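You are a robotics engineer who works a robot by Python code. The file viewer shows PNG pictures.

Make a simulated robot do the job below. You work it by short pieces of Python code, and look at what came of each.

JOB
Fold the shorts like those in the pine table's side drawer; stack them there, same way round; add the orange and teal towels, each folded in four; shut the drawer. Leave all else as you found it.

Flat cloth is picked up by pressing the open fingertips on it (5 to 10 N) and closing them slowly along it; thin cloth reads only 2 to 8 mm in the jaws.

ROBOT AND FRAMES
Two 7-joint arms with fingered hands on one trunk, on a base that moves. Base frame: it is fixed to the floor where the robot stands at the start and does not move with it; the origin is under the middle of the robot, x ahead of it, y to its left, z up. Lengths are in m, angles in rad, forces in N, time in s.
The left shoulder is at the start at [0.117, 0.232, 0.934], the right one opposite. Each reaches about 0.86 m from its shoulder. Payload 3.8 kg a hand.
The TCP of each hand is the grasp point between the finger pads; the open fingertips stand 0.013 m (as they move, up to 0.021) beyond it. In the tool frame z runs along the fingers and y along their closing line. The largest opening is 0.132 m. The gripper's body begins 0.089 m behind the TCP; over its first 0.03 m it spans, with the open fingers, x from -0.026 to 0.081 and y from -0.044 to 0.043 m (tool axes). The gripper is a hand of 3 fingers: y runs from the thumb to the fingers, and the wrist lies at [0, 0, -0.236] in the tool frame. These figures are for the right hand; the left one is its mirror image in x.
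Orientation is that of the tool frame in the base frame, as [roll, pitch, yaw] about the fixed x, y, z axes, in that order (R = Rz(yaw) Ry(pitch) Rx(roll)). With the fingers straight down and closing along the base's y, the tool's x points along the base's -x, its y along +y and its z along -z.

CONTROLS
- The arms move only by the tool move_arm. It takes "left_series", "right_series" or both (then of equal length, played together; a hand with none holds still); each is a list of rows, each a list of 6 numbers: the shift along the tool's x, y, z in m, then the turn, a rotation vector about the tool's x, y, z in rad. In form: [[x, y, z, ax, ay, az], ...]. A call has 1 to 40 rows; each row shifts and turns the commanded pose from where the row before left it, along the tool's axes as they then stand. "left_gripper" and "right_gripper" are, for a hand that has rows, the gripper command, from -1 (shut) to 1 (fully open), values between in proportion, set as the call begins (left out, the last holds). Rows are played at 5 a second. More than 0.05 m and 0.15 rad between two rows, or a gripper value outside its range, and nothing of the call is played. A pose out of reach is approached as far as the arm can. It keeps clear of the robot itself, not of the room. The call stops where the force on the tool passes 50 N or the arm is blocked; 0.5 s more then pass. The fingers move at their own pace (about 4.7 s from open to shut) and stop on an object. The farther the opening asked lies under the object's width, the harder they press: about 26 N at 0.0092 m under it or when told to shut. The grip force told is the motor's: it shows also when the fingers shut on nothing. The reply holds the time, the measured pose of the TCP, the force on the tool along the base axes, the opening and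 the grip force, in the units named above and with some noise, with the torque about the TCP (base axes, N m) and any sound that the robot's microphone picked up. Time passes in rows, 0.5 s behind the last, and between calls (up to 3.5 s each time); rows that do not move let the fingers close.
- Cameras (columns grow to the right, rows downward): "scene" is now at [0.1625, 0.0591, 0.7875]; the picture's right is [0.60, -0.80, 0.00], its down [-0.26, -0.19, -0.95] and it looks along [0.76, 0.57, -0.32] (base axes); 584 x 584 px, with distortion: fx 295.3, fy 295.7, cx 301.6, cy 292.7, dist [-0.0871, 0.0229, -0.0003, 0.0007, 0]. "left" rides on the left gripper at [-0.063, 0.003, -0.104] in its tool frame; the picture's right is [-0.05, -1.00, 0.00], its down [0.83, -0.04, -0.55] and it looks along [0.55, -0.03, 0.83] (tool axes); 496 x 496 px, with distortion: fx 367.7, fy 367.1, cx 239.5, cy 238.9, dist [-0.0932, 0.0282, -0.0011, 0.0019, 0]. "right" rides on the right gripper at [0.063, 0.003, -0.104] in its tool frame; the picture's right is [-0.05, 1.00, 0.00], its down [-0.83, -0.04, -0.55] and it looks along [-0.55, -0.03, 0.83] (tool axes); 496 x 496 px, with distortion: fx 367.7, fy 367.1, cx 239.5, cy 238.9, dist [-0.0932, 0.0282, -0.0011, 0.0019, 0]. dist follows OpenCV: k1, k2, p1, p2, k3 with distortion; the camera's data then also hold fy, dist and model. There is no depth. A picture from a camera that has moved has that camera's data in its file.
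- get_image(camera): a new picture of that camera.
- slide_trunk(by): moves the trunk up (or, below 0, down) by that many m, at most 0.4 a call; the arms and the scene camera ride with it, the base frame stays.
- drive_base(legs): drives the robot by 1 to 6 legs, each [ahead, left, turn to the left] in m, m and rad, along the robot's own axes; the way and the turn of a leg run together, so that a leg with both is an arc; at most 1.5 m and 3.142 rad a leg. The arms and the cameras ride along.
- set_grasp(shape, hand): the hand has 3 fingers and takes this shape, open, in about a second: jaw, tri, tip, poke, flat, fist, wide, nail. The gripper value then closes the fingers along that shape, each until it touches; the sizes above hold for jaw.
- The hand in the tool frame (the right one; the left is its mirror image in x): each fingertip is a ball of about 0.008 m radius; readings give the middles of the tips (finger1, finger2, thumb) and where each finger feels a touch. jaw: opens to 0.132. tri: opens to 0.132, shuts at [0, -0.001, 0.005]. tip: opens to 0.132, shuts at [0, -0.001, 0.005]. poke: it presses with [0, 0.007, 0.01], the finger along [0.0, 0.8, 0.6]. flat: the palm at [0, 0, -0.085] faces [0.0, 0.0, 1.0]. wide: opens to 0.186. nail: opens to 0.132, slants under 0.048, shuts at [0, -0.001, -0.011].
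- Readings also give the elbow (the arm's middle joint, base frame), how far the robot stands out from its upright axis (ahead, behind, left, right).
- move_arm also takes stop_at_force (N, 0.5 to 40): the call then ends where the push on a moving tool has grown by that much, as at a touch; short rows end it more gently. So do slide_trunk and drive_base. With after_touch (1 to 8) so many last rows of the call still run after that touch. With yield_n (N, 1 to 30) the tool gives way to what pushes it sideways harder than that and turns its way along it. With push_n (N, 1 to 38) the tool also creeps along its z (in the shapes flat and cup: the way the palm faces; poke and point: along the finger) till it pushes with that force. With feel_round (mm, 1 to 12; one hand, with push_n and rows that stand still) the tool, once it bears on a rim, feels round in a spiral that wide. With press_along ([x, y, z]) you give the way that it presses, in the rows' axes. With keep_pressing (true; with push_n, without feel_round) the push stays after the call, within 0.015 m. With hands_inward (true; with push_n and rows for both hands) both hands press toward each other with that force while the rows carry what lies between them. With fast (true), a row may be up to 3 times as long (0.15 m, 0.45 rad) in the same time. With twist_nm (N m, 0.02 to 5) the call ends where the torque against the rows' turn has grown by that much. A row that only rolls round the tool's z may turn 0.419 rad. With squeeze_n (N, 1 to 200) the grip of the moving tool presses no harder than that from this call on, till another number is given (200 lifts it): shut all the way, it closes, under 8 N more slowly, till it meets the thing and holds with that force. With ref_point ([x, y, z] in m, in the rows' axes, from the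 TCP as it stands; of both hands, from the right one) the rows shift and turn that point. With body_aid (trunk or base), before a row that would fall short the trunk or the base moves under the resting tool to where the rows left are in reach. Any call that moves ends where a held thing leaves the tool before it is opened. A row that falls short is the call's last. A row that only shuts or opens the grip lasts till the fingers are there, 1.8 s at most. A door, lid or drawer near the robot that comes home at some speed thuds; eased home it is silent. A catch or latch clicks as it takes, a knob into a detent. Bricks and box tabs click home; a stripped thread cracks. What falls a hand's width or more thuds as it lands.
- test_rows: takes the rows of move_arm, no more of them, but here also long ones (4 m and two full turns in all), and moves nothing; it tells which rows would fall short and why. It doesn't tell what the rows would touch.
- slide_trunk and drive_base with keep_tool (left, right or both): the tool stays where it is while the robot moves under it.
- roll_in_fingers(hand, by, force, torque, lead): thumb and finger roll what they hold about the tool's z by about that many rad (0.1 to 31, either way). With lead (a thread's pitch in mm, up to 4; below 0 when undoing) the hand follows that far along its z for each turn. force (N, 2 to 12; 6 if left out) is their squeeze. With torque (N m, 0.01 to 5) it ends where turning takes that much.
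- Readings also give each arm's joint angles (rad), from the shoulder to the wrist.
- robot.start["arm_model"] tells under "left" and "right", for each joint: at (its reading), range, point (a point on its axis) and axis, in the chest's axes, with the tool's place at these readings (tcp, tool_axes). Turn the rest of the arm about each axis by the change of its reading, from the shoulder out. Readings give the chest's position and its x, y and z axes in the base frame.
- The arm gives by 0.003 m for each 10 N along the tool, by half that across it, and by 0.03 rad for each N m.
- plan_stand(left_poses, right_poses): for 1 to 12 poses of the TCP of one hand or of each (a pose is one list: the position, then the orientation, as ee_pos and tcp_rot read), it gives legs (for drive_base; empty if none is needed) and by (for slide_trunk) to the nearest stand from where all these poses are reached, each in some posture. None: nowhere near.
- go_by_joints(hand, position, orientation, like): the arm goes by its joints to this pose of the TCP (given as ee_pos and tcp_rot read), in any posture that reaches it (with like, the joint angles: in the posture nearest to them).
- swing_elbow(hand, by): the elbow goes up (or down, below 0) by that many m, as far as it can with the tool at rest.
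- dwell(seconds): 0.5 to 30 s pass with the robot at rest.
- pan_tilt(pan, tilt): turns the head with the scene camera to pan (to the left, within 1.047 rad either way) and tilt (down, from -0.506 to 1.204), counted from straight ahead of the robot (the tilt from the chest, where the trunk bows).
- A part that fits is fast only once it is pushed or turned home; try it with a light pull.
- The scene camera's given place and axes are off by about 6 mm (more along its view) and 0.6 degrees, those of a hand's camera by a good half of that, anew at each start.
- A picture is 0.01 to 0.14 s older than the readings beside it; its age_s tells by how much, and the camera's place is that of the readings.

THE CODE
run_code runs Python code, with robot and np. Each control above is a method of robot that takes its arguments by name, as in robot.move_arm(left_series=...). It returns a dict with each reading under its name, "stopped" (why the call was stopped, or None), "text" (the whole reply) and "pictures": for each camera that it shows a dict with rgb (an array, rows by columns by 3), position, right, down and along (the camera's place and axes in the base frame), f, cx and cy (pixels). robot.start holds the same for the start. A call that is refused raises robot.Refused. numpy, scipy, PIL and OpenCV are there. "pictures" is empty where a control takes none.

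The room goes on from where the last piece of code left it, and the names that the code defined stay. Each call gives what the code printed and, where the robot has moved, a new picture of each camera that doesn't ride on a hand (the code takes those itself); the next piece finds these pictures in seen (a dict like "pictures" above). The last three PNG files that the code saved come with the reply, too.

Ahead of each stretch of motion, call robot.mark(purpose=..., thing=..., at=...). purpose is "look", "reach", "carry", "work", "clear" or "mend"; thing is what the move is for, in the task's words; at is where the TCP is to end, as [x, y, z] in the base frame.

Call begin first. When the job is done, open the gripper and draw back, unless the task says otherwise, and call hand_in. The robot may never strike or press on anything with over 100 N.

Request:
begin()

```text
The code runs in /workdir/runs/start0.
time_s: 0.0
left_ee_pos: [0.3924, 0.4666, 0.8501]
left_tcp_rot: [3.136, -0.007, 3.136]
left_wrist_force: [0.0, 0.0, 0.0]
left_moment: [0.0, 0.0, 0.0]
left_grip_width: 0.1318
left_grip_force: 0.0
left_shape: jaw
left_fingertips: [[-0.0123, 0.0745, 0.0056], [0.0121, 0.0743, 0.0053], [0.0009, -0.0748, 0.0043]]
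left_joint angles: [2.571, 0.271, 1.559, 1.969, -1.97, -1.681, -0.175]
left_elbow: [0.417, 0.1712, 1.04]
right_ee_pos: [0.4389, 0.0252, 0.9091]
right_tcp_rot: [3.142, 0.003, 3.136]
right_wrist_force: [0.0, 0.0, 0.0]
right_moment: [0.0, 0.0, 0.0]
right_grip_width: 0.1318
right_grip_force: 0.0
right_shape: jaw
right_fingertips: [[0.0125, 0.0738, 0.005], [-0.0117, 0.0738, 0.0051], [0.0003, -0.075, 0.0031]]
right_joint angles: [2.66, 0.766, -1.323, 1.662, 2.066, -1.716, -0.038]
right_elbow: [0.3999, -0.2659, 1.0881]
trunk travel left (down, up): [-0.217, 0.264]
robot x, y, heading: [-0.0023, -0.0022, 0.0]
stands out: [0.49, 0.3, 0.55, 0.32]
chest position: [0.0708, -0.0, 0.9238]
chest axes: [[0.7967, 0.0, -0.6043], [0.0, 1.0, 0.0], [0.6043, 0.0, 0.7967]]
head pan, tilt: [0.642, 0.328]
at 0 s; pictures: scene
```

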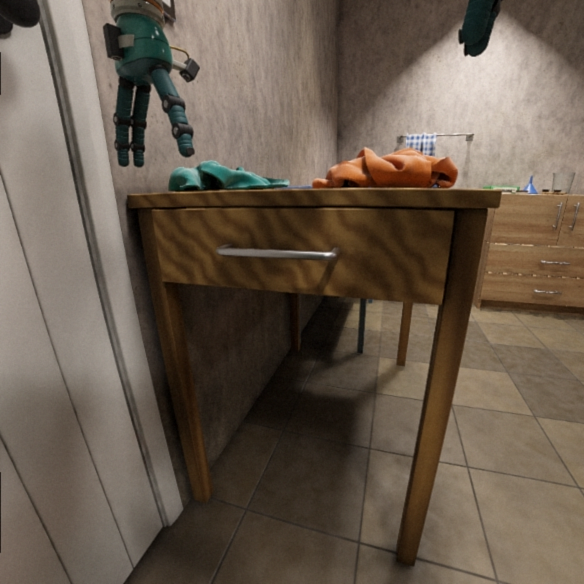

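```python
from PIL import Image
import json
print(robot.start.keys())
print(robot.start['text'])
print(json.dumps(robot.start['arm_model'], default=lambda o: np.asarray(o).tolist()))
def save(p,name,scale=2):
    im=Image.fromarray(p['rgb']); im=im.resize((im.width*scale,im.height*scale),Image.LANCZOS); im.save(name)
P={}
for c in ['left','right','scene']:
    r=robot.get_image(camera=c)
    p=r['pictures'][c]; P[c+'0']=p
    print({k:v for k,v in p.items() if k!='rgb'})
    save(p,c+'0.png')
```

```text
dict_keys(['stopped', 'text', 'time_s', 'left_ee_pos', 'left_tcp_rot', 'left_wrist_force', 'left_moment', 'left_grip_width', 'left_grip_force', 'left_shape', 'left_fingertips', 'left_joint angles', 'left_elbow', 'right_ee_pos', 'right_tcp_rot', 'right_wrist_force', 'right_moment', 'right_grip_width', 'right_grip_force', 'right_shape', 'right_fingertips', 'right_joint angles', 'right_elbow', 'trunk travel left (down, up)', 'robot x, y, heading', 'stands out', 'chest position', 'chest axes', 'head pan, tilt', 'pictures', 'arm_model'])
time_s: 0.0
left_ee_pos: [0.3924, 0.4666, 0.8501]
left_tcp_rot: [3.136, -0.007, 3.136]
left_wrist_force: [0.0, 0.0, 0.0]
left_moment: [0.0, 0.0, 0.0]
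left_grip_width: 0.1318
left_grip_force: 0.0
left_shape: jaw
left_fingertips: [[-0.0123, 0.0745, 0.0056], [0.0121, 0.0743, 0.0053], [0.0009, -0.0748, 0.0043]]
left_joint angles: [2.571, 0.271, 1.559, 1.969, -1.97, -1.681, -0.175]
left_elbow: [0.417, 0.1712, 1.04]
right_ee_pos: [0.4389, 0.0252, 0.9091]
right_tcp_rot: [3.142, 0.003, 3.136]
right_wrist_force: [0.0, 0.0, 0.0]
right_moment: [0.0, 0.0, 0.0]
right_grip_width: 0.1318
right_grip_force: 0.0
right_shape: jaw
right_fingertips: [[0.0125, 0.0738, 0.005], [-0.0117, 0.0738, 0.0051], [0.0003, -0.075, 0.0031]]
right_joint angles: [2.66, 0.766, -1.323, 1.662, 2.066, -1.716, -0.038]
right_elbow: [0.3999, -0.2659, 1.0881]
trunk travel left (down, up): [-0.217, 0.264]
robot x, y, heading: [-0.0023, -0.0022, 0.0]
stands out: [0.49, 0.3, 0.55, 0.32]
chest position: [0.0708, -0.0, 0.9238]
chest axes: [[0.7967, 0.0, -0.6043], [0.0, 1.0, 0.0], [0.6043, 0.0, 0.7967]]
head pan, tilt: [0.642, 0.328]
{"left": {"at": [2.57035, 0.27088, 1.55788, 1.96856, -1.97117, -1.68162, -0.17523], "range": [[-1.15192, 2.96706], [-0.40143, 2.56563], [-2.56563, 2.56563], [0.03491, 2.51327], [-2.86234, 2.86234], [-2.00713, 2.00713], [-3.00197, 3.00197]], "point": [[0.02, 0.1739, 0.0], [0.031, 0.2318, 0.0359], [0.0833, 0.2051, 0.1127], [0.2054, 0.1707, 0.3017], [0.2007, 0.2672, 0.3264], [0.1593, 0.4653, 0.3248], [0.1922, 0.4656, 0.2808]], "axis": [[0.0, -0.9553, -0.2955], [-0.8412, -0.1598, 0.5165], [-0.5404, 0.2764, -0.7947], [-0.8414, -0.1719, 0.5124], [0.2047, -0.9788, 0.0077], [0.7885, 0.1696, 0.5912], [-0.599, -0.006, 0.8007]], "slides": [false, false, false, false, false, false, false], "tcp": [0.3009, 0.4667, 0.1356], "tool_axes": [[-0.8008, 0.0048, -0.599], [0.0002, 1.0, 0.0077], [0.599, 0.006, -0.8007]]}, "right": {"at": [2.65953, 0.7669, -1.32244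, 1.6619, 2.06647, -1.71548, -0.03857], "range": [[-1.15192, 2.96706], [-0.40143, 2.56563], [-2.56563, 2.56563], [0.03491, 2.51327], [-2.86234, 2.86234], [-2.00713, 2.00713], [-3.00197, 3.00197]], "point": [[0.02, -0.1739, 0.0], [0.0295, -0.2315, 0.0368], [0.0695, -0.2505, 0.1227], [0.1625, -0.2659, 0.3299], [0.1696, -0.1749, 0.3701], [0.1588, 0.0251, 0.3985], [0.1922, 0.0251, 0.3548]], "axis": [[0.0, -0.9553, 0.2955], [0.886, -0.137, -0.4429], [0.414, -0.1961, 0.8889], [-0.9101, -0.1059, 0.4006], [-0.0532, 0.9887, 0.1405], [0.7943, -0.0434, 0.606], [0.6065, -0.0003, -0.7951]], "slides": [false, false, false, false, false, false, false], "tcp": [0.3022, 0.0251, 0.2106], "tool_axes": [[-0.795, 0.0048, -0.6065], [0.004, 1.0, 0.0026], [0.6065, -0.0003, -0.7951]]}}
{'position': array([0.4565, 0.4689, 0.9523]), 'right': array([ 0.0467, -0.9989, -0.0068]), 'down': array([-0.8277, -0.0425,  0.5596]), 'along': array([-0.5593, -0.0205, -0.8288]), 'f': 367.7, 'cx': 239.5, 'cy': 238.9, 'fy': 367.1, 'dist': array([-0.0932,  0.0282, -0.0011,  0.0019,  0.    ]), 'model': 'radial', 'age_s': 0.03}
{'position': array([0.3746, 0.0293, 1.012 ]), 'right': array([5.730e-02, 9.984e-01, 4.000e-04]), 'down': array([ 0.8282, -0.0478,  0.5584]), 'along': array([ 0.5575, -0.0317, -0.8296]), 'f': 367.7, 'cx': 239.5, 'cy': 238.9, 'fy': 367.1, 'dist': array([-0.0932,  0.0282, -0.0011,  0.0019,  0.    ]), 'model': 'radial', 'age_s': 0.02}
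{'position': array([0.1625, 0.0591, 0.7875]), 'right': array([ 0.5983, -0.8012,  0.    ]), 'down': array([-0.2583, -0.1929, -0.9466]), 'along': array([ 0.7584,  0.5664, -0.3224]), 'f': 295.3, 'cx': 301.6, 'cy': 292.7, 'fy': 295.7, 'dist': array([-0.0871,  0.0229, -0.0003,  0.0007,  0.    ]), 'model': 'radial', 'age_s': 0.037}
at 0 s; pictures: left0.png, right0.png, scene0.png
```

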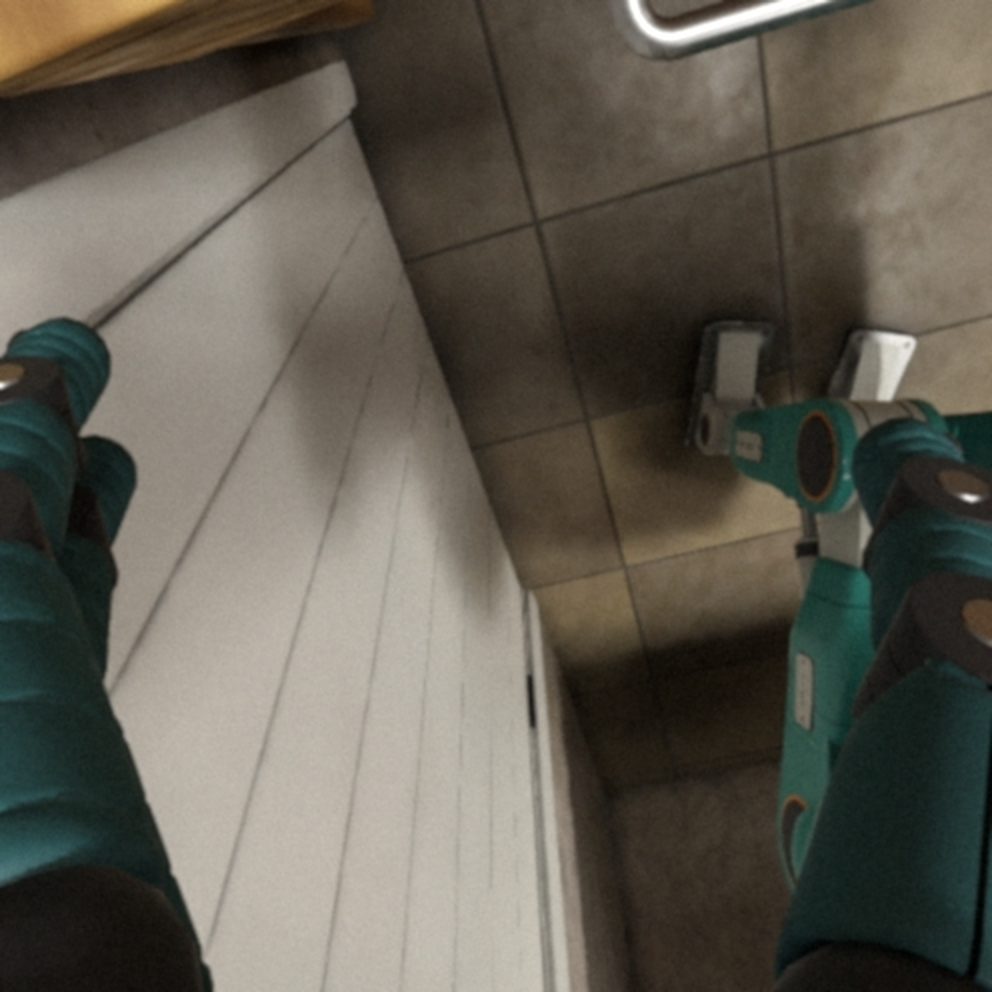

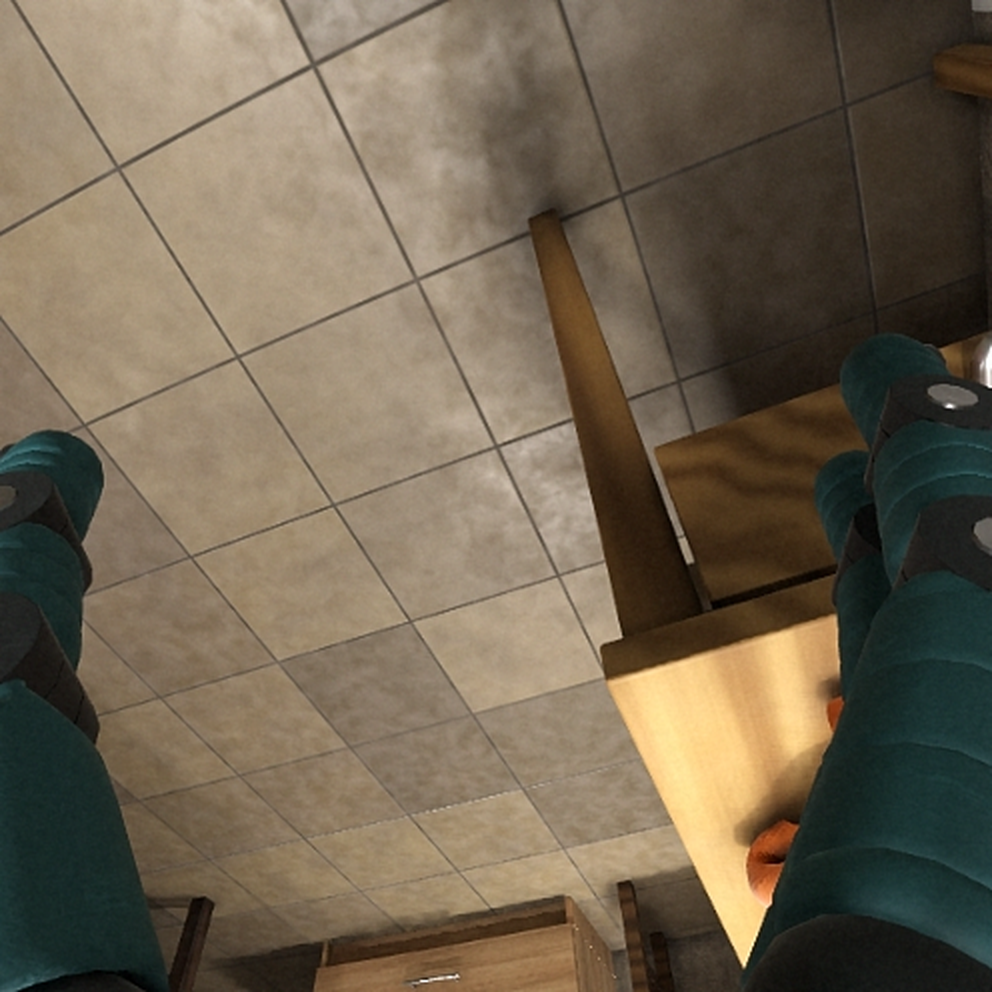

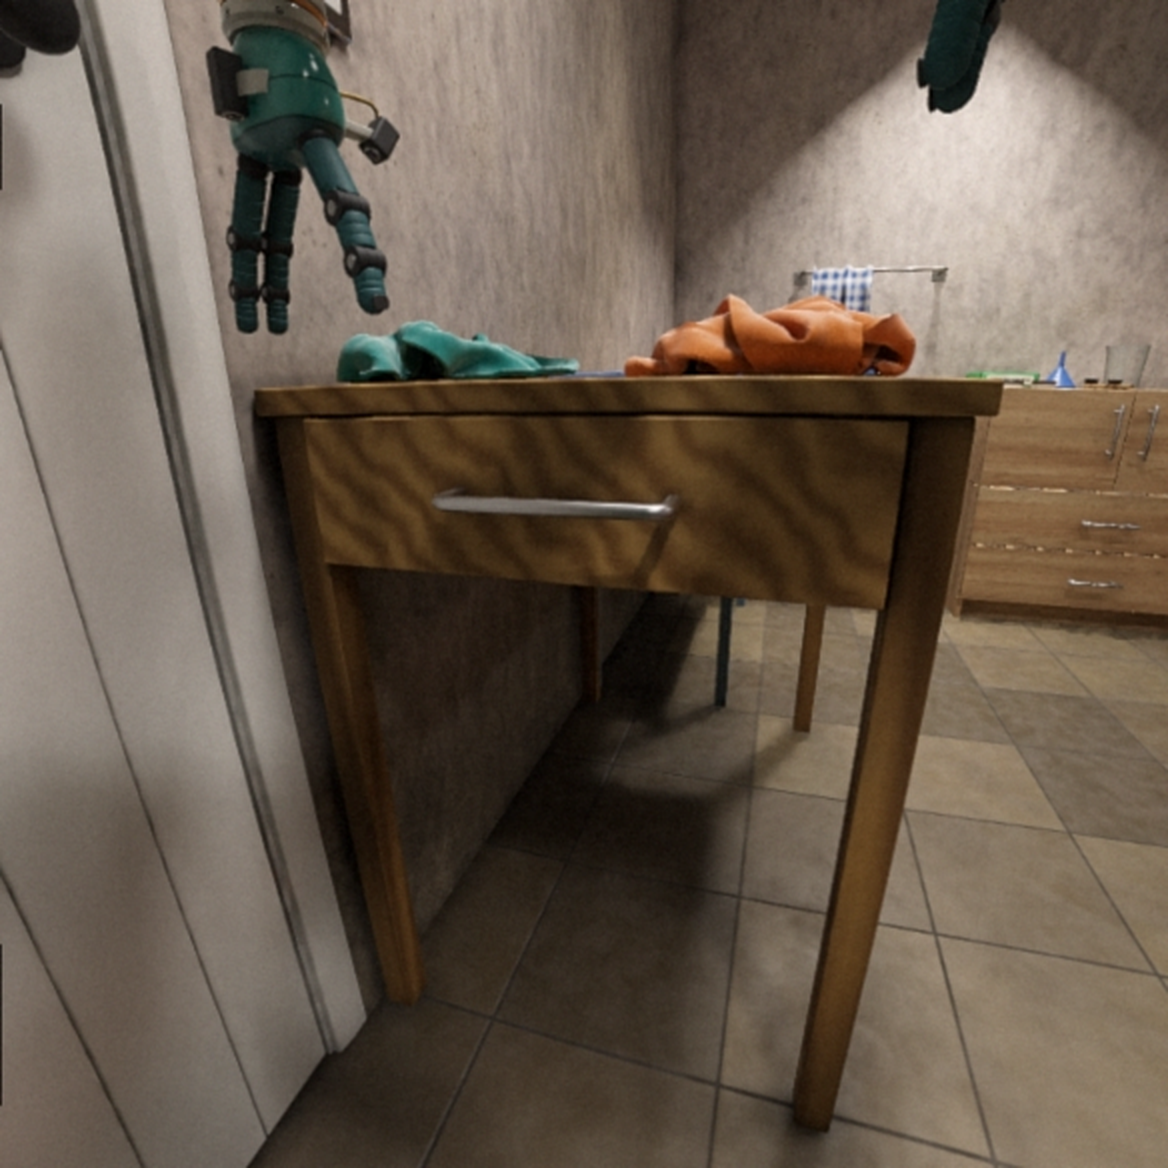

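```python
import cv2
from scipy.spatial.transform import Rotation as Rot
np.set_printoptions(precision=4,suppress=True,linewidth=150)
def Kmat(p): return np.array([[p['f'],0,p['cx']],[0,p.get('fy',p['f']),p['cy']],[0,0,1.]])
def Rcam(p): return np.stack([p['right'],p['down'],p['along']],1)
def ray(p,u,v):
    x=cv2.undistortPointsIter(np.array([[[u,v]]],float),Kmat(p),np.array(p['dist'],float),None,None,(cv2.TERM_CRITERIA_COUNT|cv2.TERM_CRITERIA_EPS,100,1e-9))[0,0]
    d=Rcam(p)@np.array([x[0],x[1],1]); return np.array(p['position']),d/np.linalg.norm(d)
def onz(p,u,v,z):
    o,d=ray(p,u,v); return o+d*(z-o[2])/d[2]
def onplane(p,u,v,p0,n):
    o,d=ray(p,u,v); return o+d*np.dot(np.array(p0)-o,n)/np.dot(d,n)
def proj(p,X):
    X=np.atleast_2d(np.array(X,float)); Xc=(X-p['position'])@Rcam(p)
    uv,_=cv2.projectPoints(Xc,np.zeros(3),np.zeros(3),Kmat(p),np.array(p['dist'],float)); return uv[:,0]
def tri(obs):
    A=np.zeros((3,3));b=np.zeros(3);L=[]
    for p,u,v in obs:
        o,d=ray(p,u,v); M=np.eye(3)-np.outer(d,d); A+=M;b+=M@o;L.append((o,M))
    X=np.linalg.solve(A,b); return X,[round(float(np.linalg.norm(M@(X-o))),4) for o,M in L]
s=P['scene0'];l=P['left0'];r_=P['right0']
for n,(u,v) in dict(legFR=(406,565),legFL=(202,501),legBR=(401,365.5),legBL=(296,351),tealleg=(360,353),wall1=(167,527),wall2=(124,583),wall3=(243,423),wall4=(296,343),cab=(478,308),cab2=(583,316)).items():
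    print(n,onz(s,u,v,0))
print('legFR',onz(r_,272,107,0))
print('top corner',tri([(s,501,192),(r_,304,340)]))
print('top corner low',tri([(s,499.5,207),(r_,300,323)]))
print('drawer low right',tri([(s,441.5,305),(r_,327.5,224)]))
print('top corner L',tri([(s,128,195),(l,0,48)]))
print('handle L',tri([(s,219,251),(l,325,22)]))
print('handle R',tri([(s,333,255.5),(r_,490,178)]))
```

```text
legFR [0.6188 0.1041 0.    ]
legFL [0.435  0.6036 0.    ]
legBR [1.4279 0.4038 0.    ]
legBL [1.2376 0.8988 0.    ]
tealleg [1.4189 0.6188 0.    ]
wall1 [0.3365 0.6154 0.    ]
wall2 [0.2152 0.5816 0.    ]
wall3 [0.7107 0.7348 0.    ]
wall4 [1.3066 0.9522 0.    ]
cab [2.5116 0.193  0.    ]
cab2 [ 2.7955 -0.4604  0.    ]
legFR [0.6312 0.1025 0.    ]
top corner (array([0.6354, 0.0786, 0.7922]), [0.0063, 0.0063])
top corner low (array([0.6336, 0.0773, 0.7731]), [0.0061, 0.0061])
drawer low right (array([0.6171, 0.1293, 0.6277]), [0.0051, 0.0051])
top corner L (array([0.414 , 0.588 , 0.7807]), [0.0241, 0.0241])
handle L (array([0.4443, 0.4218, 0.7043]), [0.0039, 0.0039])
handle R (array([0.5277, 0.2681, 0.6986]), [0.0066, 0.0066])
at 0 s; pictures: none, as the robot has not moved
```

```python
robot.mark(purpose="look",thing="pine table with shorts and towels",at=[0.39,0.47,1.11])
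r=robot.slide_trunk(by=0.26)
print(r['text'])
S=r
p=robot.get_image(camera='scene')['pictures']['scene'];P['s1']=p
print({k:v for k,v in p.items() if k!='rgb'})
save(p,'s1.png')
```

```text
time_s: 3.8
left_ee_pos: [0.3941, 0.4661, 1.1081]
left_tcp_rot: [3.131, -0.009, 3.14]
left_wrist_force: [0.1, -0.2, 0.2]
left_moment: [0.03, 0.01, 0.0]
left_grip_width: 0.1318
left_grip_force: 0.1
left_shape: jaw
left_fingertips: [[-0.0123, 0.0745, 0.0056], [0.0121, 0.0743, 0.0053], [0.0009, -0.0748, 0.0043]]
left_joint angles: [1.841, 0.148, 1.494, 1.693, -1.703, -1.937, 0.058]
left_elbow: [0.3479, 0.1909, 1.232]
right_ee_pos: [0.4398, 0.0249, 1.1666]
right_tcp_rot: [3.138, 0.0, 3.14]
right_wrist_force: [-0.5, -0.4, 0.0]
right_moment: [0.06, -0.09, 0.0]
right_grip_width: 0.1318
right_grip_force: 0.0
right_shape: jaw
right_fingertips: [[0.0125, 0.0738, 0.005], [-0.0117, 0.0738, 0.0051], [0.0003, -0.075, 0.0031]]
right_joint angles: [1.908, 0.483, -0.946, 1.325, 1.721, -1.965, -0.251]
right_elbow: [0.3419, -0.2319, 1.2841]
trunk travel left (down, up): [-0.477, 0.004]
robot x, y, heading: [-0.0021, -0.0022, 0.0]
stands out: [0.48, 0.28, 0.55, 0.31]
chest position: [-0.0126, 0.0001, 1.1802]
chest axes: [[0.9896, -0.0001, -0.1441], [0.0001, 1.0, 0.0001], [0.1441, -0.0001, 0.9896]]
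head pan, tilt: [0.641, 0.328]
{'position': array([0.1883, 0.0591, 1.0783]), 'right': array([ 0.5983, -0.8013, -0.0005]), 'down': array([-0.2591, -0.1929, -0.9464]), 'along': array([ 0.7583,  0.5663, -0.323 ]), 'f': 295.3, 'cx': 301.6, 'cy': 292.7, 'fy': 295.7, 'dist': array([-0.0871,  0.0229, -0.0003,  0.0007,  0.    ]), 'model': 'radial', 'age_s': 0.015}
at 4 s; pictures: scene, s1.png
```

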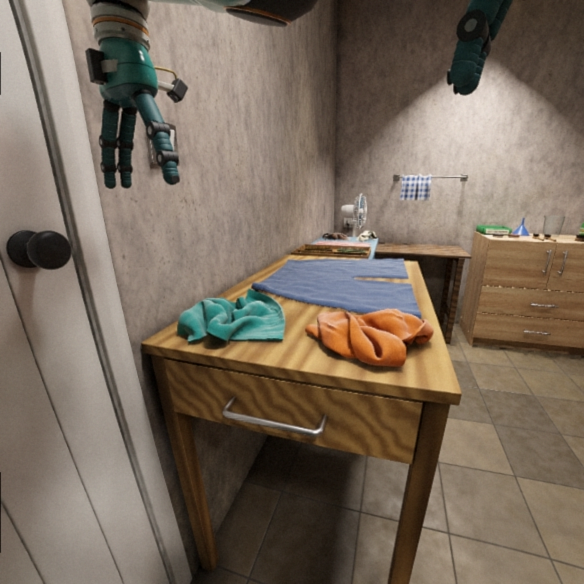

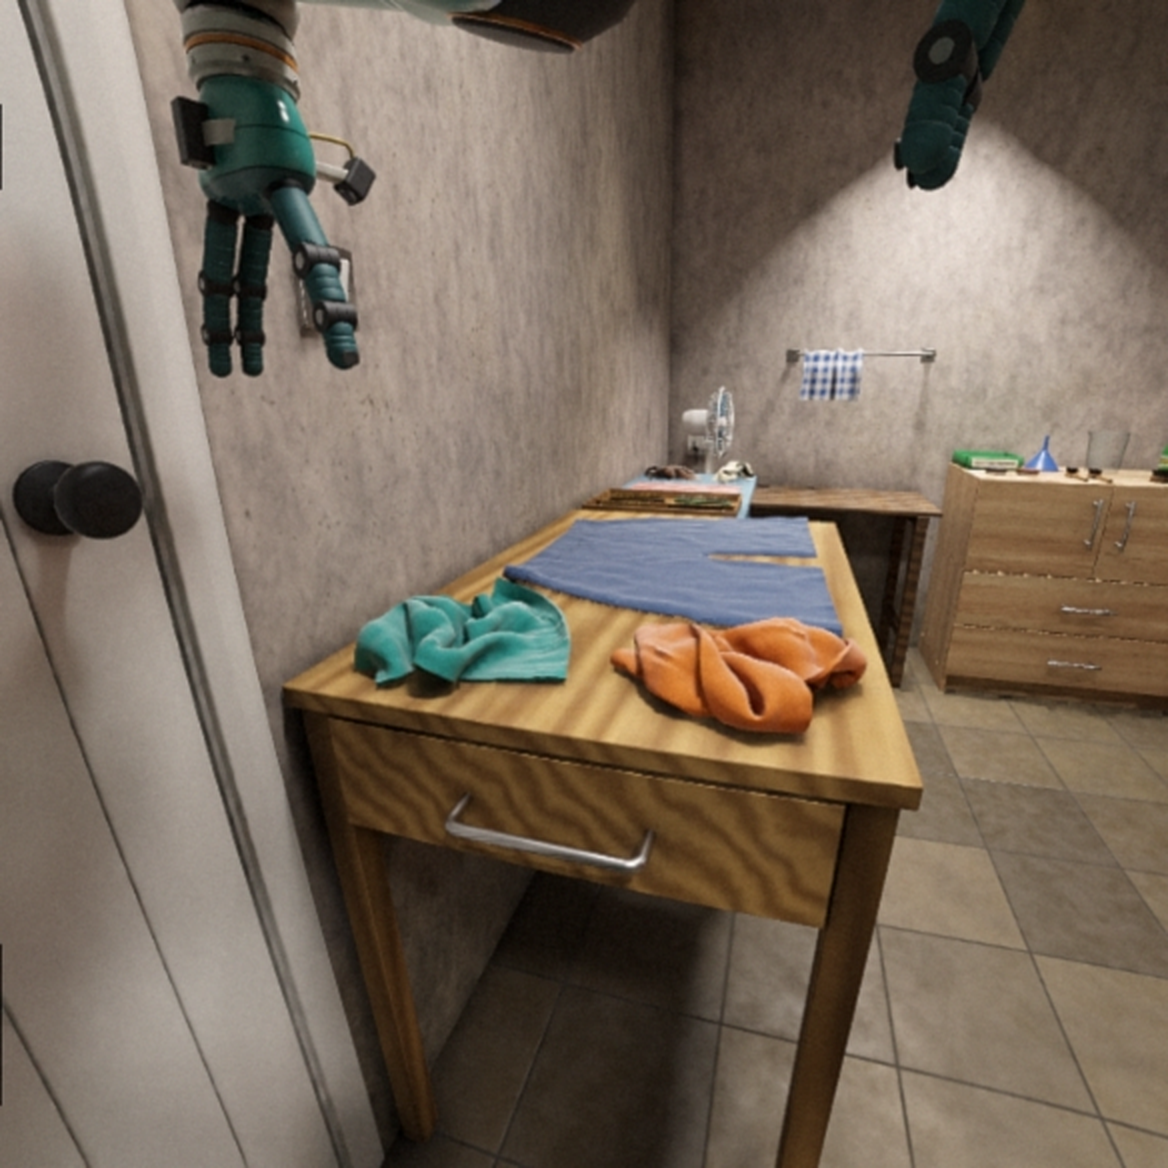

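```python
def crop(p,box,name,scale=4,grid=20):
    from PIL import ImageDraw
    im=Image.fromarray(p['rgb']).crop(box); im=im.resize((im.width*scale,im.height*scale),Image.BICUBIC)
    d=ImageDraw.Draw(im)
    if grid:
        for u in range(-(-box[0]//grid)*grid,box[2],grid):
            x=(u-box[0]+.5)*scale; d.line([(x,0),(x,8)],fill='yellow'); d.text((x+2,8),str(u),fill='yellow')
        for v in range(-(-box[1]//grid)*grid,box[3],grid):
            y=(v-box[1]+.5)*scale; d.line([(0,y),(8,y)],fill='yellow'); d.text((10,y-4),str(v),fill='yellow')
        for u in range(-(-box[0]//grid)*grid,box[2],grid):
            for v in range(-(-box[1]//grid)*grid,box[3],grid):
                x=(u-box[0]+.5)*scale;y=(v-box[1]+.5)*scale; d.point([(x,y),(x+1,y),(x,y+1),(x-1,y),(x,y-1)],fill='yellow')
    im.save(name)
s1=P['s1']
crop(s1,(130,230,480,480),'c1.png',4)
print('cornerR',tri([(s,500.5,191),(s1,460.5,394.5)]))
print('cornerR low',tri([(s,499.5,207),(s1,459,404.5)]))
print('cornerL',tri([(s,127.5,195),(s1,141,343.5)]))
print('handleL',tri([(s,219,251),(s1,225,412.5)]))
print('handleR',tri([(s,331,256),(s1,317,432)]))
print('dr low R',tri([(s,441.5,305),(s1,412,463.5)]))
print('dr top R',tri([(s,454,210),(s1,423,402.5)]))
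print('dr low L',tri([(s,163,281.5),(s1,175,411)]))
print('dr top L',tri([(s,152,209.5),(s1,164,359.5)]))
print('knob',tri([(s,15,2),(s1,49,249)]))
for c in ['left','right']:
    p=robot.get_image(camera=c)['pictures'][c];P[c+'1']=p; save(p,c+'1.png')
```

```text
cornerR (array([0.6182, 0.0831, 0.794 ]), [0.0016, 0.0016])
cornerR low (array([0.6206, 0.0816, 0.7742]), [0.0012, 0.0012])
cornerL (array([0.4108, 0.6388, 0.7888]), [0.0006, 0.0006])
handleL (array([0.446 , 0.4276, 0.7028]), [0.0017, 0.0017])
handleR (array([0.5083, 0.2666, 0.7042]), [0.0001, 0.0001])
dr low R (array([0.6052, 0.1305, 0.6327]), [0.0019, 0.0019])
dr top R (array([0.6011, 0.1317, 0.7684]), [0.0024, 0.0024])
dr low L (array([0.4312, 0.5901, 0.6287]), [0.0013, 0.0013])
dr top L (array([0.4276, 0.586 , 0.7629]), [0.0011, 0.0011])
knob (array([0.2903, 0.5808, 1.0095]), [0.0016, 0.0016])
at 4 s; pictures: c1.png, left1.png, right1.png
```

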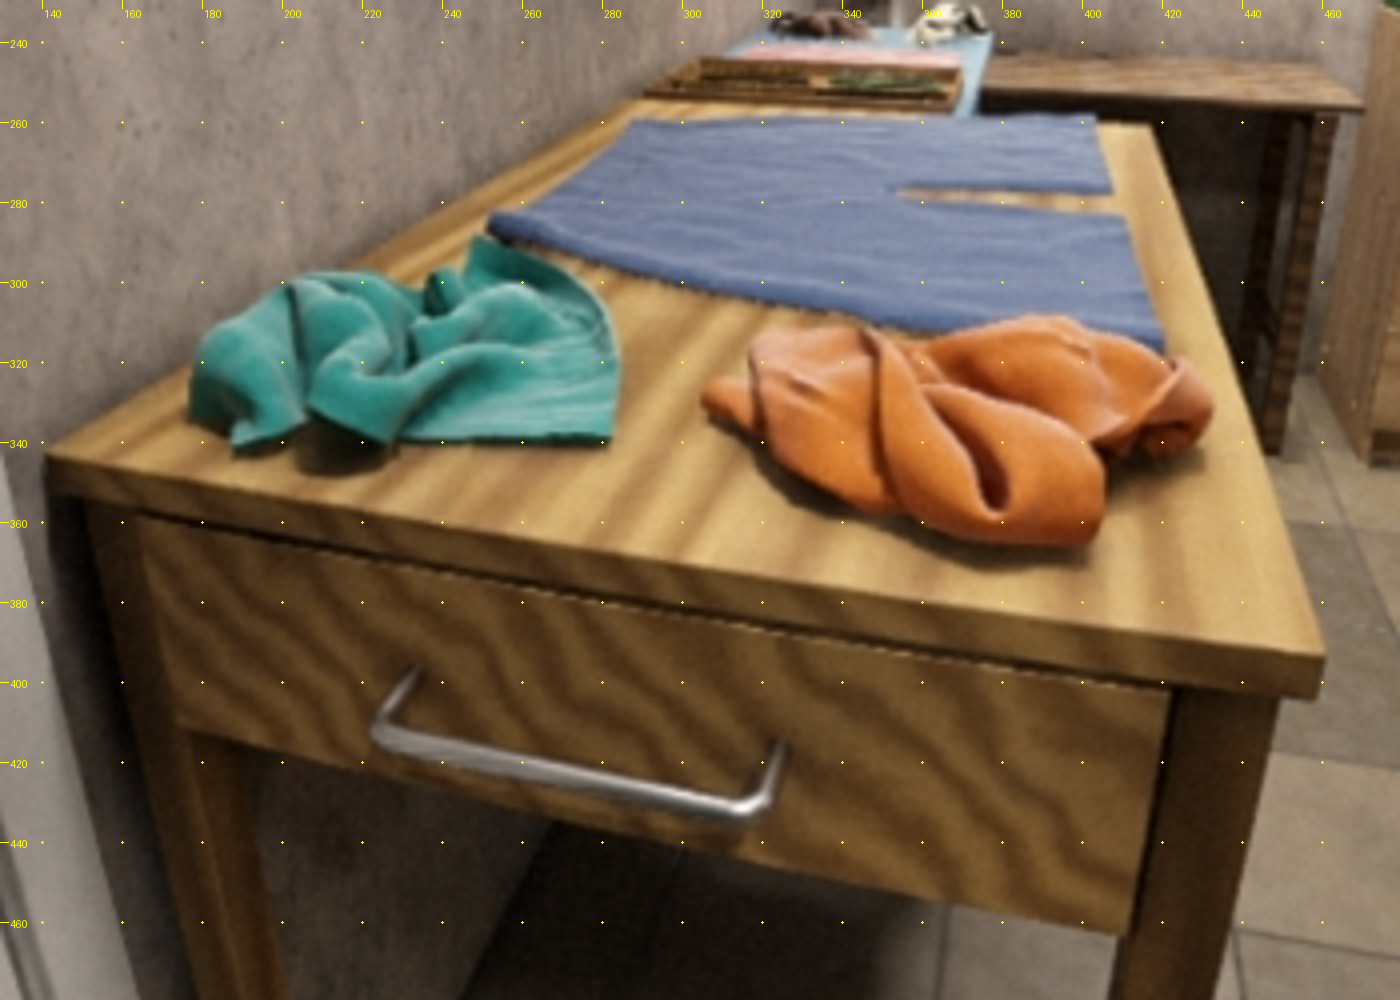

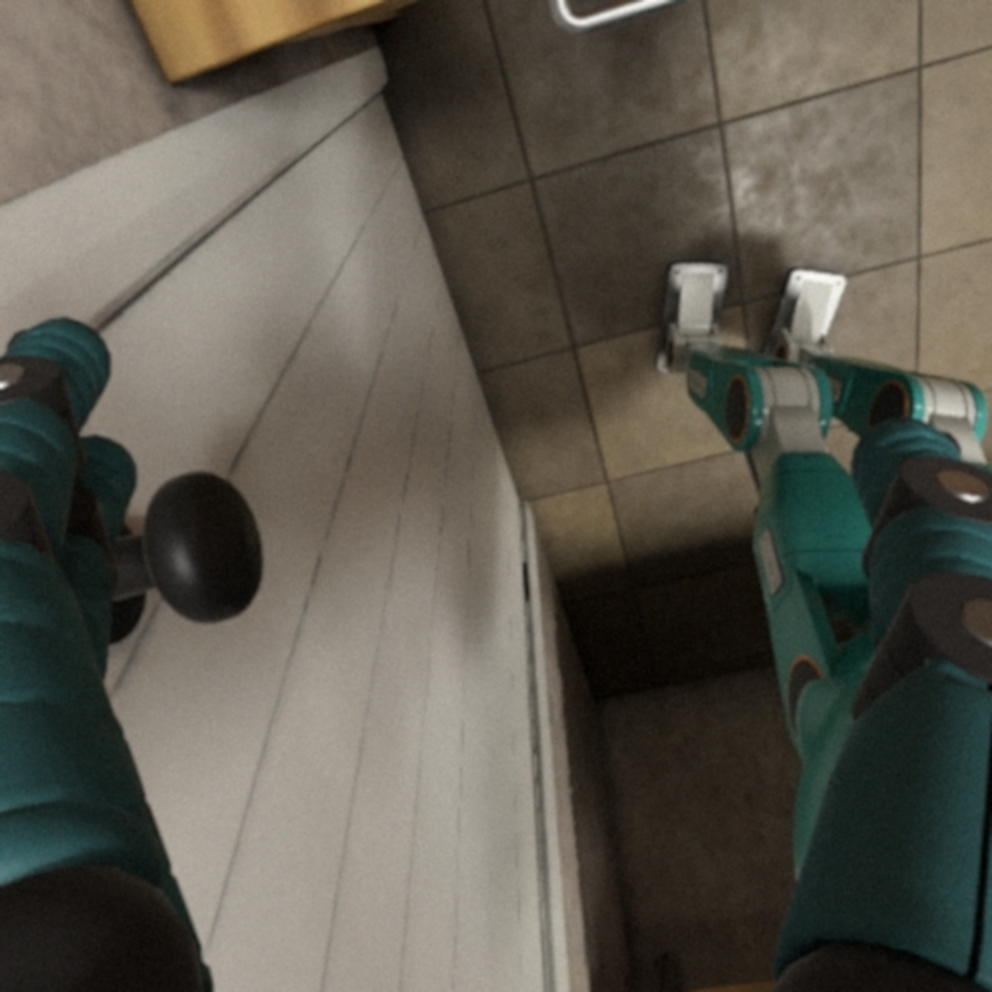

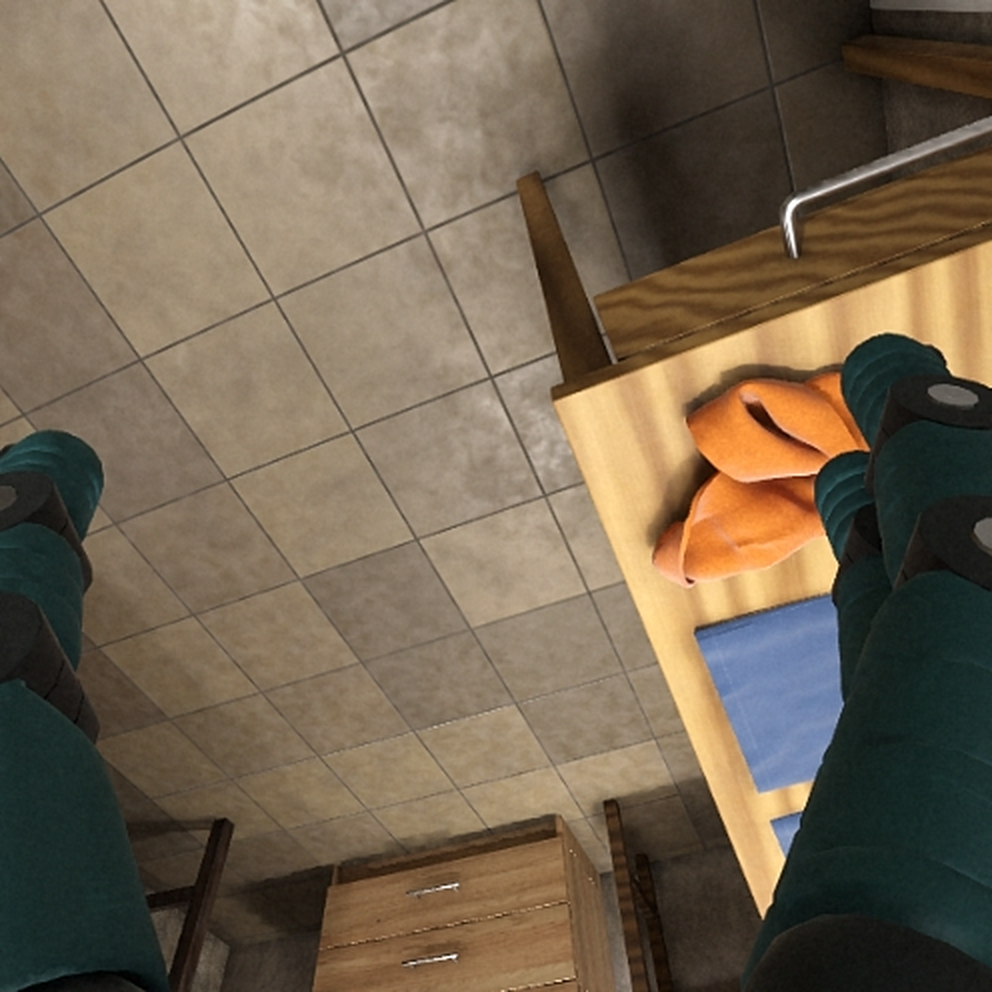

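```python
TH=np.radians(20.4); O=np.array([0.619,0.082,0]); ZT=0.790
def RT(): return Rot.from_euler('z',TH).as_matrix()
def T2B(x): return O+np.array(x,float)@RT().T
def B2T(x): return (np.array(x,float)-O)@RT()
from PIL import ImageDraw
def ortho(p,name,ur=(-0.1,1.0),vr=(-0.1,0.7),z=None,res=1000,grid=0.05,ret=False):
    z=ZT if z is None else z
    us=np.arange(ur[0],ur[1],1/res); vs=np.arange(vr[1],vr[0],-1/res)
    U,V=np.meshgrid(us,vs); X=T2B(np.stack([U.ravel(),V.ravel(),np.full(U.size,z)],1))
    Xc=(X-p['position'])@Rcam(p); x=Xc[:,0]/Xc[:,2];y=Xc[:,1]/Xc[:,2]
    k1,k2,p1,p2,k3=p['dist']; r2=x*x+y*y; f=1+k1*r2+k2*r2*r2
    xd=x*f+2*p1*x*y+p2*(r2+2*x*x); yd=y*f+p1*(r2+2*y*y)+2*p2*x*y
    mx=(xd*p['f']+p['cx']);my=(yd*p.get('fy',p['f'])+p['cy']); bad=(Xc[:,2]<=0.01)|(r2>3.5); mx[bad]=-5;my[bad]=-5
    im=cv2.remap(p['rgb'],mx.reshape(U.shape).astype(np.float32),my.reshape(U.shape).astype(np.float32),cv2.INTER_CUBIC)
    if ret: return im,us,vs
    im=Image.fromarray(im); d=ImageDraw.Draw(im)
    gu=np.arange(np.ceil(ur[0]/grid-1e-6)*grid,ur[1],grid); gv=np.arange(np.ceil(vr[0]/grid-1e-6)*grid,vr[1],grid)
    for a in gu:
        x=(a-ur[0])*res; d.text((x+2,2),'%.2f'%a,fill='yellow')
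        for b in gv:
            y=(vr[1]-b)*res; d.line([(x-3,y),(x+3,y)],fill='red'); d.line([(x,y-3),(x,y+3)],fill='red')
    for b in gv: d.text((2,(vr[1]-b)*res-10),'%.2f'%b,fill='yellow')
    im.save(name)
ortho(s1,'o1.png',ur=(-0.1,1.1)); ortho(P['right1'],'o2.png',ur=(-0.1,1.1))
r1=P['right1']
print(B2T(tri([(s1,460.5,394.5),(r1,276.5,200)])[0]))
print('hR',B2T(tri([(s1,317,432),(r1,394.5,102)])[0]),B2T([0.5083,0.2666,0.7042]))
print('hL',B2T(tri([(s1,225,412.5),(P['left1'],285,11)])[0]),B2T([0.446,0.4276,0.7028]))
print('robot',B2T([0,0,0]),'knob',B2T([0.2903,0.5808,1.0095]))
for x in [[0.6052,0.1305,0.6327],[0.6011,0.1317,0.7684],[0.4312,0.5901,0.6287]]: print(B2T(x))
```

```text
[ 0.014  -0.0106  0.7819]
hR [-0.0261  0.2096  0.6887] [-0.0394  0.2116  0.7042]
hL [-0.0444  0.3777  0.7077] [-0.0417  0.3842  0.7028]
robot [-0.6088  0.1389  0.    ] knob [-0.1342  0.5821  1.0095]
[0.004  0.0503 0.6327]
[0.0005 0.0528 0.7684]
[0.0011 0.5417 0.6287]
at 4 s; pictures: o1.png, o2.png
```

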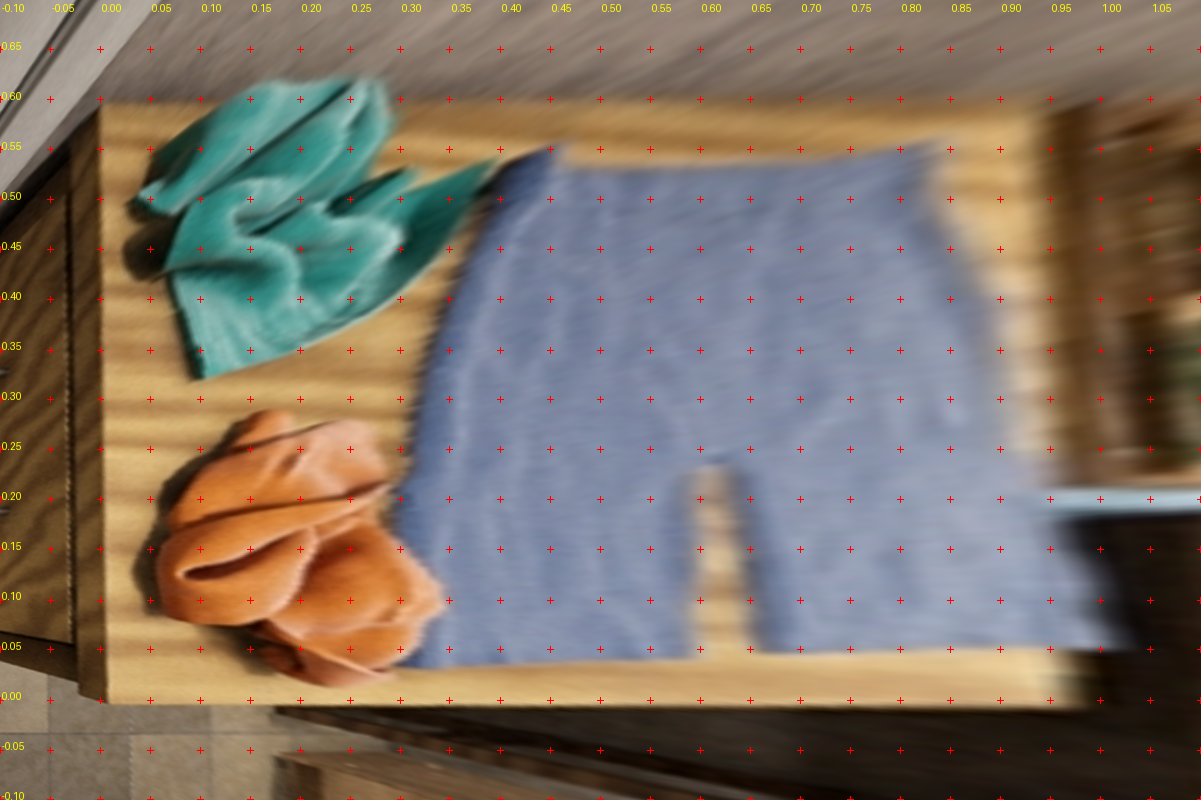

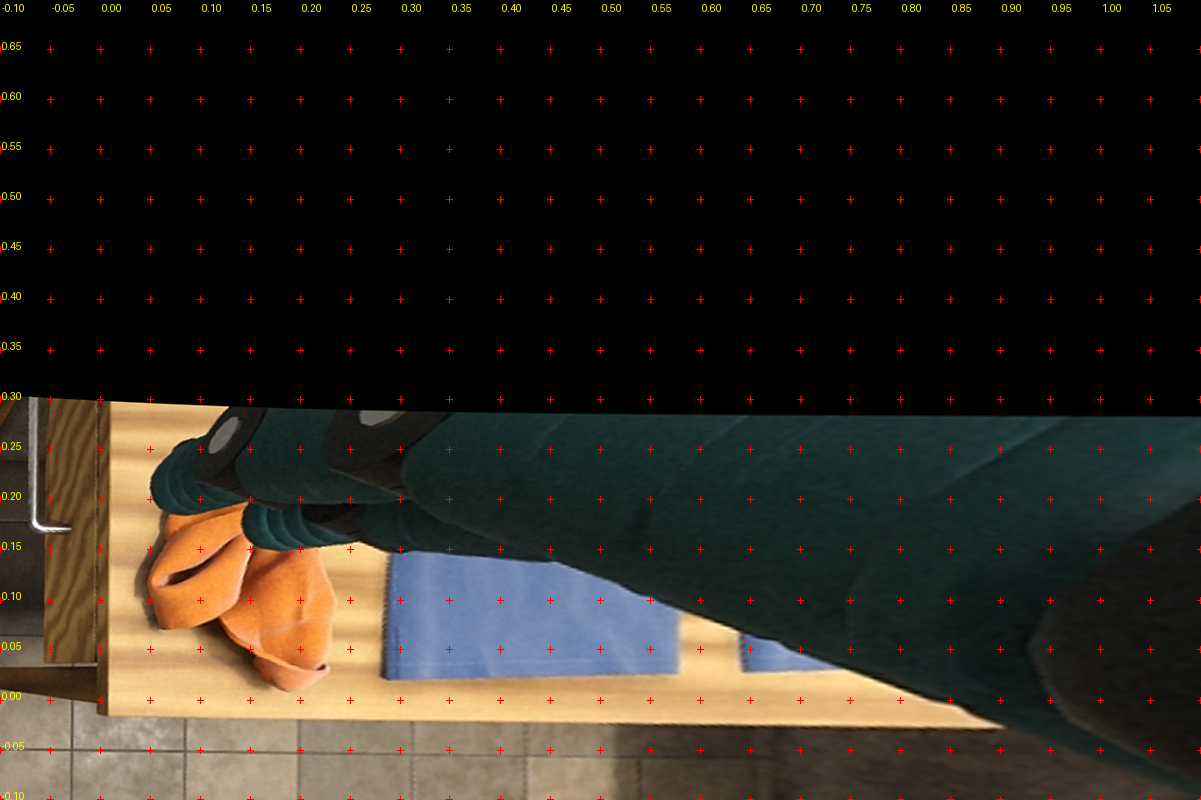

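```python
from scipy.spatial.transform import Slerp
from scipy.optimize import least_squares
AM=robot.start['arm_model']
def rpy2R(e): return Rot.from_euler('xyz',e).as_matrix()
def R2rpy(R): return Rot.from_matrix(R).as_euler('xyz')
def chest(st):
    return np.array(st['chest position'],float),np.array(st['chest axes'],float).T
def _rv(a,t):
    K=np.array([[0,-a[2],a[1]],[a[2],0,-a[0]],[-a[1],a[0],0]]); return np.eye(3)+np.sin(t)*K+(1-np.cos(t))*K@K
for h in AM:
    AM[h]['axn']=[np.array(a)/np.linalg.norm(a) for a in AM[h]['axis']]
def fk(h,q,ch,pts=False):
    m=AM[h];R=np.eye(3);t=np.zeros(3);Pp=[]
    for i in range(7):
        p=np.array(m['point'][i]); Pp.append(R@p+t)
        Ri=_rv(m['axn'][i],q[i]-m['at'][i]); t=t+R@(p-Ri@p); R=R@Ri
    c,Rc=ch; pos=c+Rc@(R@np.array(m['tcp'])+t); Rt=Rc@R@np.array(m['tool_axes']).T
    if pts: return pos,Rt,[c+Rc@x for x in Pp]
    return pos,Rt
for h in ['left','right']:
    pos,Rt,pp=fk(h,S[h+'_joint angles'],chest(S),True); print(pos,S[h+'_ee_pos'],R2rpy(Rt),np.array(pp))
def ik(h,pos,R,ch,q0,w=0.02,margin=0.05):
    lo=np.array(AM[h]['range'])[:,0]+margin;hi=np.array(AM[h]['range'])[:,1]-margin
    q0=np.clip(q0,lo+1e-4,hi-1e-4)
    def f(q):
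        p,Rt=fk(h,q,ch); return np.r_[(p-pos)*10,Rot.from_matrix(Rt@R.T).as_rotvec()*2,w*(q-q0)]
    s=least_squares(f,q0,bounds=(lo,hi),xtol=1e-5,ftol=1e-6); e=f(s.x)
    return s.x,np.linalg.norm(e[:3])/10,np.linalg.norm(e[3:6])/2
def Rzy(z,y):
    z=np.array(z,float);z/=np.linalg.norm(z);y=np.array(y,float);y=y-z*(y@z);y/=np.linalg.norm(y);return np.stack([np.cross(y,z),y,z],1)
def cur(h,st=None):
    st=st or S; return np.array(st[h+'_ee_pos'],float),rpy2R(st[h+'_tcp_rot'])
def torows(start,poses):
    p,R=start;rows=[]
    for p2,R2 in poses:
        rows.append([float(x) for x in np.r_[R.T@(p2-p),Rot.from_matrix(R.T@R2).as_rotvec()]]);p,R=p2,R2
    return rows
uu=RT()[:,0];vv=RT()[:,1];zz=np.array([0,0,1.])
Hc=T2B([-0.036,0.298,0.698])
for a in [30,40,50]:
  for sg in [1,-1]:
    a_=np.radians(a); z=uu*np.cos(a_)-zz*np.sin(a_); Rg=Rzy(z,sg*zz)
    q=np.array(S['left_joint angles']);out=[]
    for d in [0,0.1,0.2,0.3,0.35]:
        q,e1,e2=ik('left',Hc-uu*d,Rg,chest(S),q); out.append((round(e1,3),round(e2,2)))
        if d in(0,0.3): print('   ',q)
    print(a,sg,out)
    p0,R0=cur('left')
    t=robot.test_rows(left_series=torows((p0,R0),[(Hc-z*0.1,Rg),(Hc,Rg),(Hc-uu*.1,Rg),(Hc-uu*.2,Rg),(Hc-uu*.3,Rg),(Hc-uu*.35,Rg)]));print(t['text'])
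```

```text
[0.3948 0.4658 1.1083] [0.3941, 0.4661, 1.1081] [ 3.1313 -0.0086  3.1368] [[0.0072 0.174  1.1773]
 [0.0302 0.2354 1.199 ]
 [0.1243 0.2138 1.2055]
 [0.3491 0.1904 1.232 ]
 [0.3842 0.2755 1.2703]
 [0.3967 0.4634 1.3446]
 [0.3962 0.4639 1.2897]]
[0.4396 0.0254 1.1665] [0.4398, 0.0249, 1.1666] [ 3.1377 -0.0002  3.1393] [[ 0.0072 -0.1738  1.1773]
 [ 0.03   -0.2348  1.2002]
 [ 0.1238 -0.2423  1.2221]
 [ 0.3428 -0.2321  1.2835]
 [ 0.3928 -0.1561  1.3245]
 [ 0.4396  0.0244  1.4029]
 [ 0.4396  0.0247  1.3479]]
    [ 1.3683 -0.3514  2.5156  1.663   0.5116 -0.9949 -2.1154]
    [ 0.7315 -0.3514  2.5156  1.7676  0.7284 -1.9571 -2.0839]
30 1 [(np.float64(0.01), np.float64(0.04)), (np.float64(0.042), np.float64(0.22)), (np.float64(0.062), np.float64(0.36)), (np.float64(0.092), np.float64(0.41)), (np.float64(0.113), np.float64(0.4))]
left hand would fall short: row 1, 2, 3, 4, 5, 6 (row 1: joint 2, 3 at its end (1 is at the shoulder); short by 0.143 m and 0.559 rad; the last pose is in reach with the trunk moved by -0.05 m; with body_aid the robot looks for a place from which the rows are in reach)
left fingertips at the last pose, as now bent (base frame): [[0.195, 0.23, 0.762], [0.186, 0.252, 0.762], [0.12, 0.214, 0.634]]
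    [ 1.3681 -0.3514  2.5156  1.6625  0.5122 -0.9948  1.0254]
    [ 0.7314 -0.3514  2.5156  1.7674  0.7284 -1.9571  1.0575]
30 -1 [(np.float64(0.011), np.float64(0.04)), (np.float64(0.042), np.float64(0.22)), (np.float64(0.062), np.float64(0.36)), (np.float64(0.092), np.float64(0.41)), (np.float64(0.113), np.float64(0.4))]
left hand would fall short: row 1, 2, 3, 4, 5, 6 (row 1: joint 2, 3 at its end (1 is at the shoulder); short by 0.07 m and 0.384 rad; the last pose is in reach with the trunk moved by -0.05 m; with body_aid the robot looks for a place from which the rows are in reach)
left fingertips at the last pose, as now bent (base frame): [[0.117, 0.226, 0.634], [0.125, 0.203, 0.634], [0.19, 0.241, 0.763]]
    [ 1.4695 -0.3514  2.5156  1.7291  0.23   -0.879  -1.933 ]
    [ 0.9255 -0.3514  2.5156  2.0897  0.3436 -1.9571 -1.9177]
40 1 [(np.float64(0.006), np.float64(0.02)), (np.float64(0.037), np.float64(0.2)), (np.float64(0.059), np.float64(0.35)), (np.float64(0.084), np.float64(0.44)), (np.float64(0.108), np.float64(0.43))]
left hand would fall short: row 1, 2, 3, 4, 5, 6 (row 1: joint 2, 3 at its end (1 is at the shoulder); short by 0.105 m and 0.419 rad; another posture of the arm reaches the last pose; with body_aid the robot looks for a place from which the rows are in reach)
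left fingertips at the last pose, as now bent (base frame): [[0.204, 0.233, 0.754], [0.196, 0.255, 0.754], [0.11, 0.21, 0.64]]
    [ 1.4694 -0.3514  2.5156  1.7287  0.2304 -0.879   1.208 ]
    [ 0.9258 -0.3514  2.5156  2.0899  0.3431 -1.9571  1.224 ]
40 -1 [(np.float64(0.006), np.float64(0.02)), (np.float64(0.037), np.float64(0.2)), (np.float64(0.059), np.float64(0.35)), (np.float64(0.084), np.float64(0.44)), (np.float64(0.108), np.float64(0.44))]
left hand would fall short: row 1, 2, 3, 4, 5, 6 (row 1: joint 2, 3 at its end (1 is at the shoulder); short by 0.053 m and 0.279 rad; another posture of the arm reaches the last pose; with body_aid the robot looks for a place from which the rows are in reach)
left fingertips at the last pose, as now bent (base frame): [[0.107, 0.222, 0.64], [0.115, 0.2, 0.641], [0.2, 0.244, 0.755]]
    [ 1.5362 -0.3514  2.483   1.7454 -0.0826 -0.7859 -1.7014]
    [ 1.0554 -0.3514  2.5156  2.2368  0.0771 -1.9384 -1.8632]
50 1 [(np.float64(0.0), np.float64(0.0)), (np.float64(0.03), np.float64(0.17)), (np.float64(0.053), np.float64(0.31)), (np.float64(0.073), np.float64(0.43)), (np.float64(0.09), np.float64(0.45))]
left hand would fall short: row 1, 3, 4, 5, 6 (row 1: joint 2, 3 at its end (1 is at the shoulder); short by 0.055 m and 0.209 rad; another posture of the arm reaches the last pose; with body_aid the robot looks for a place from which the rows are in reach)
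left fingertips at the last pose, as now bent (base frame): [[0.212, 0.236, 0.744], [0.204, 0.258, 0.744], [0.1, 0.207, 0.649]]
    [ 1.5532 -0.3326  2.5156  1.7446 -0.0745 -0.7833  1.4023]
    [ 1.0557 -0.3514  2.5156  2.237   0.0767 -1.9387  1.2785]
50 -1 [(np.float64(0.0), np.float64(0.0)), (np.float64(0.03), np.float64(0.17)), (np.float64(0.053), np.float64(0.31)), (np.float64(0.073), np.float64(0.43)), (np.float64(0.091), np.float64(0.45))]
left hand would fall short: row 1, 3, 4, 5, 6 (row 1: joint 2, 3 at its end (1 is at the shoulder); short by 0.027 m and 0.14 rad; another posture of the arm reaches the last pose; with body_aid the robot looks for a place from which the rows are in reach)
left fingertips at the last pose, as now bent (base frame): [[0.098, 0.219, 0.649], [0.106, 0.196, 0.649], [0.208, 0.247, 0.746]]
at 4 s; pictures: scene
```

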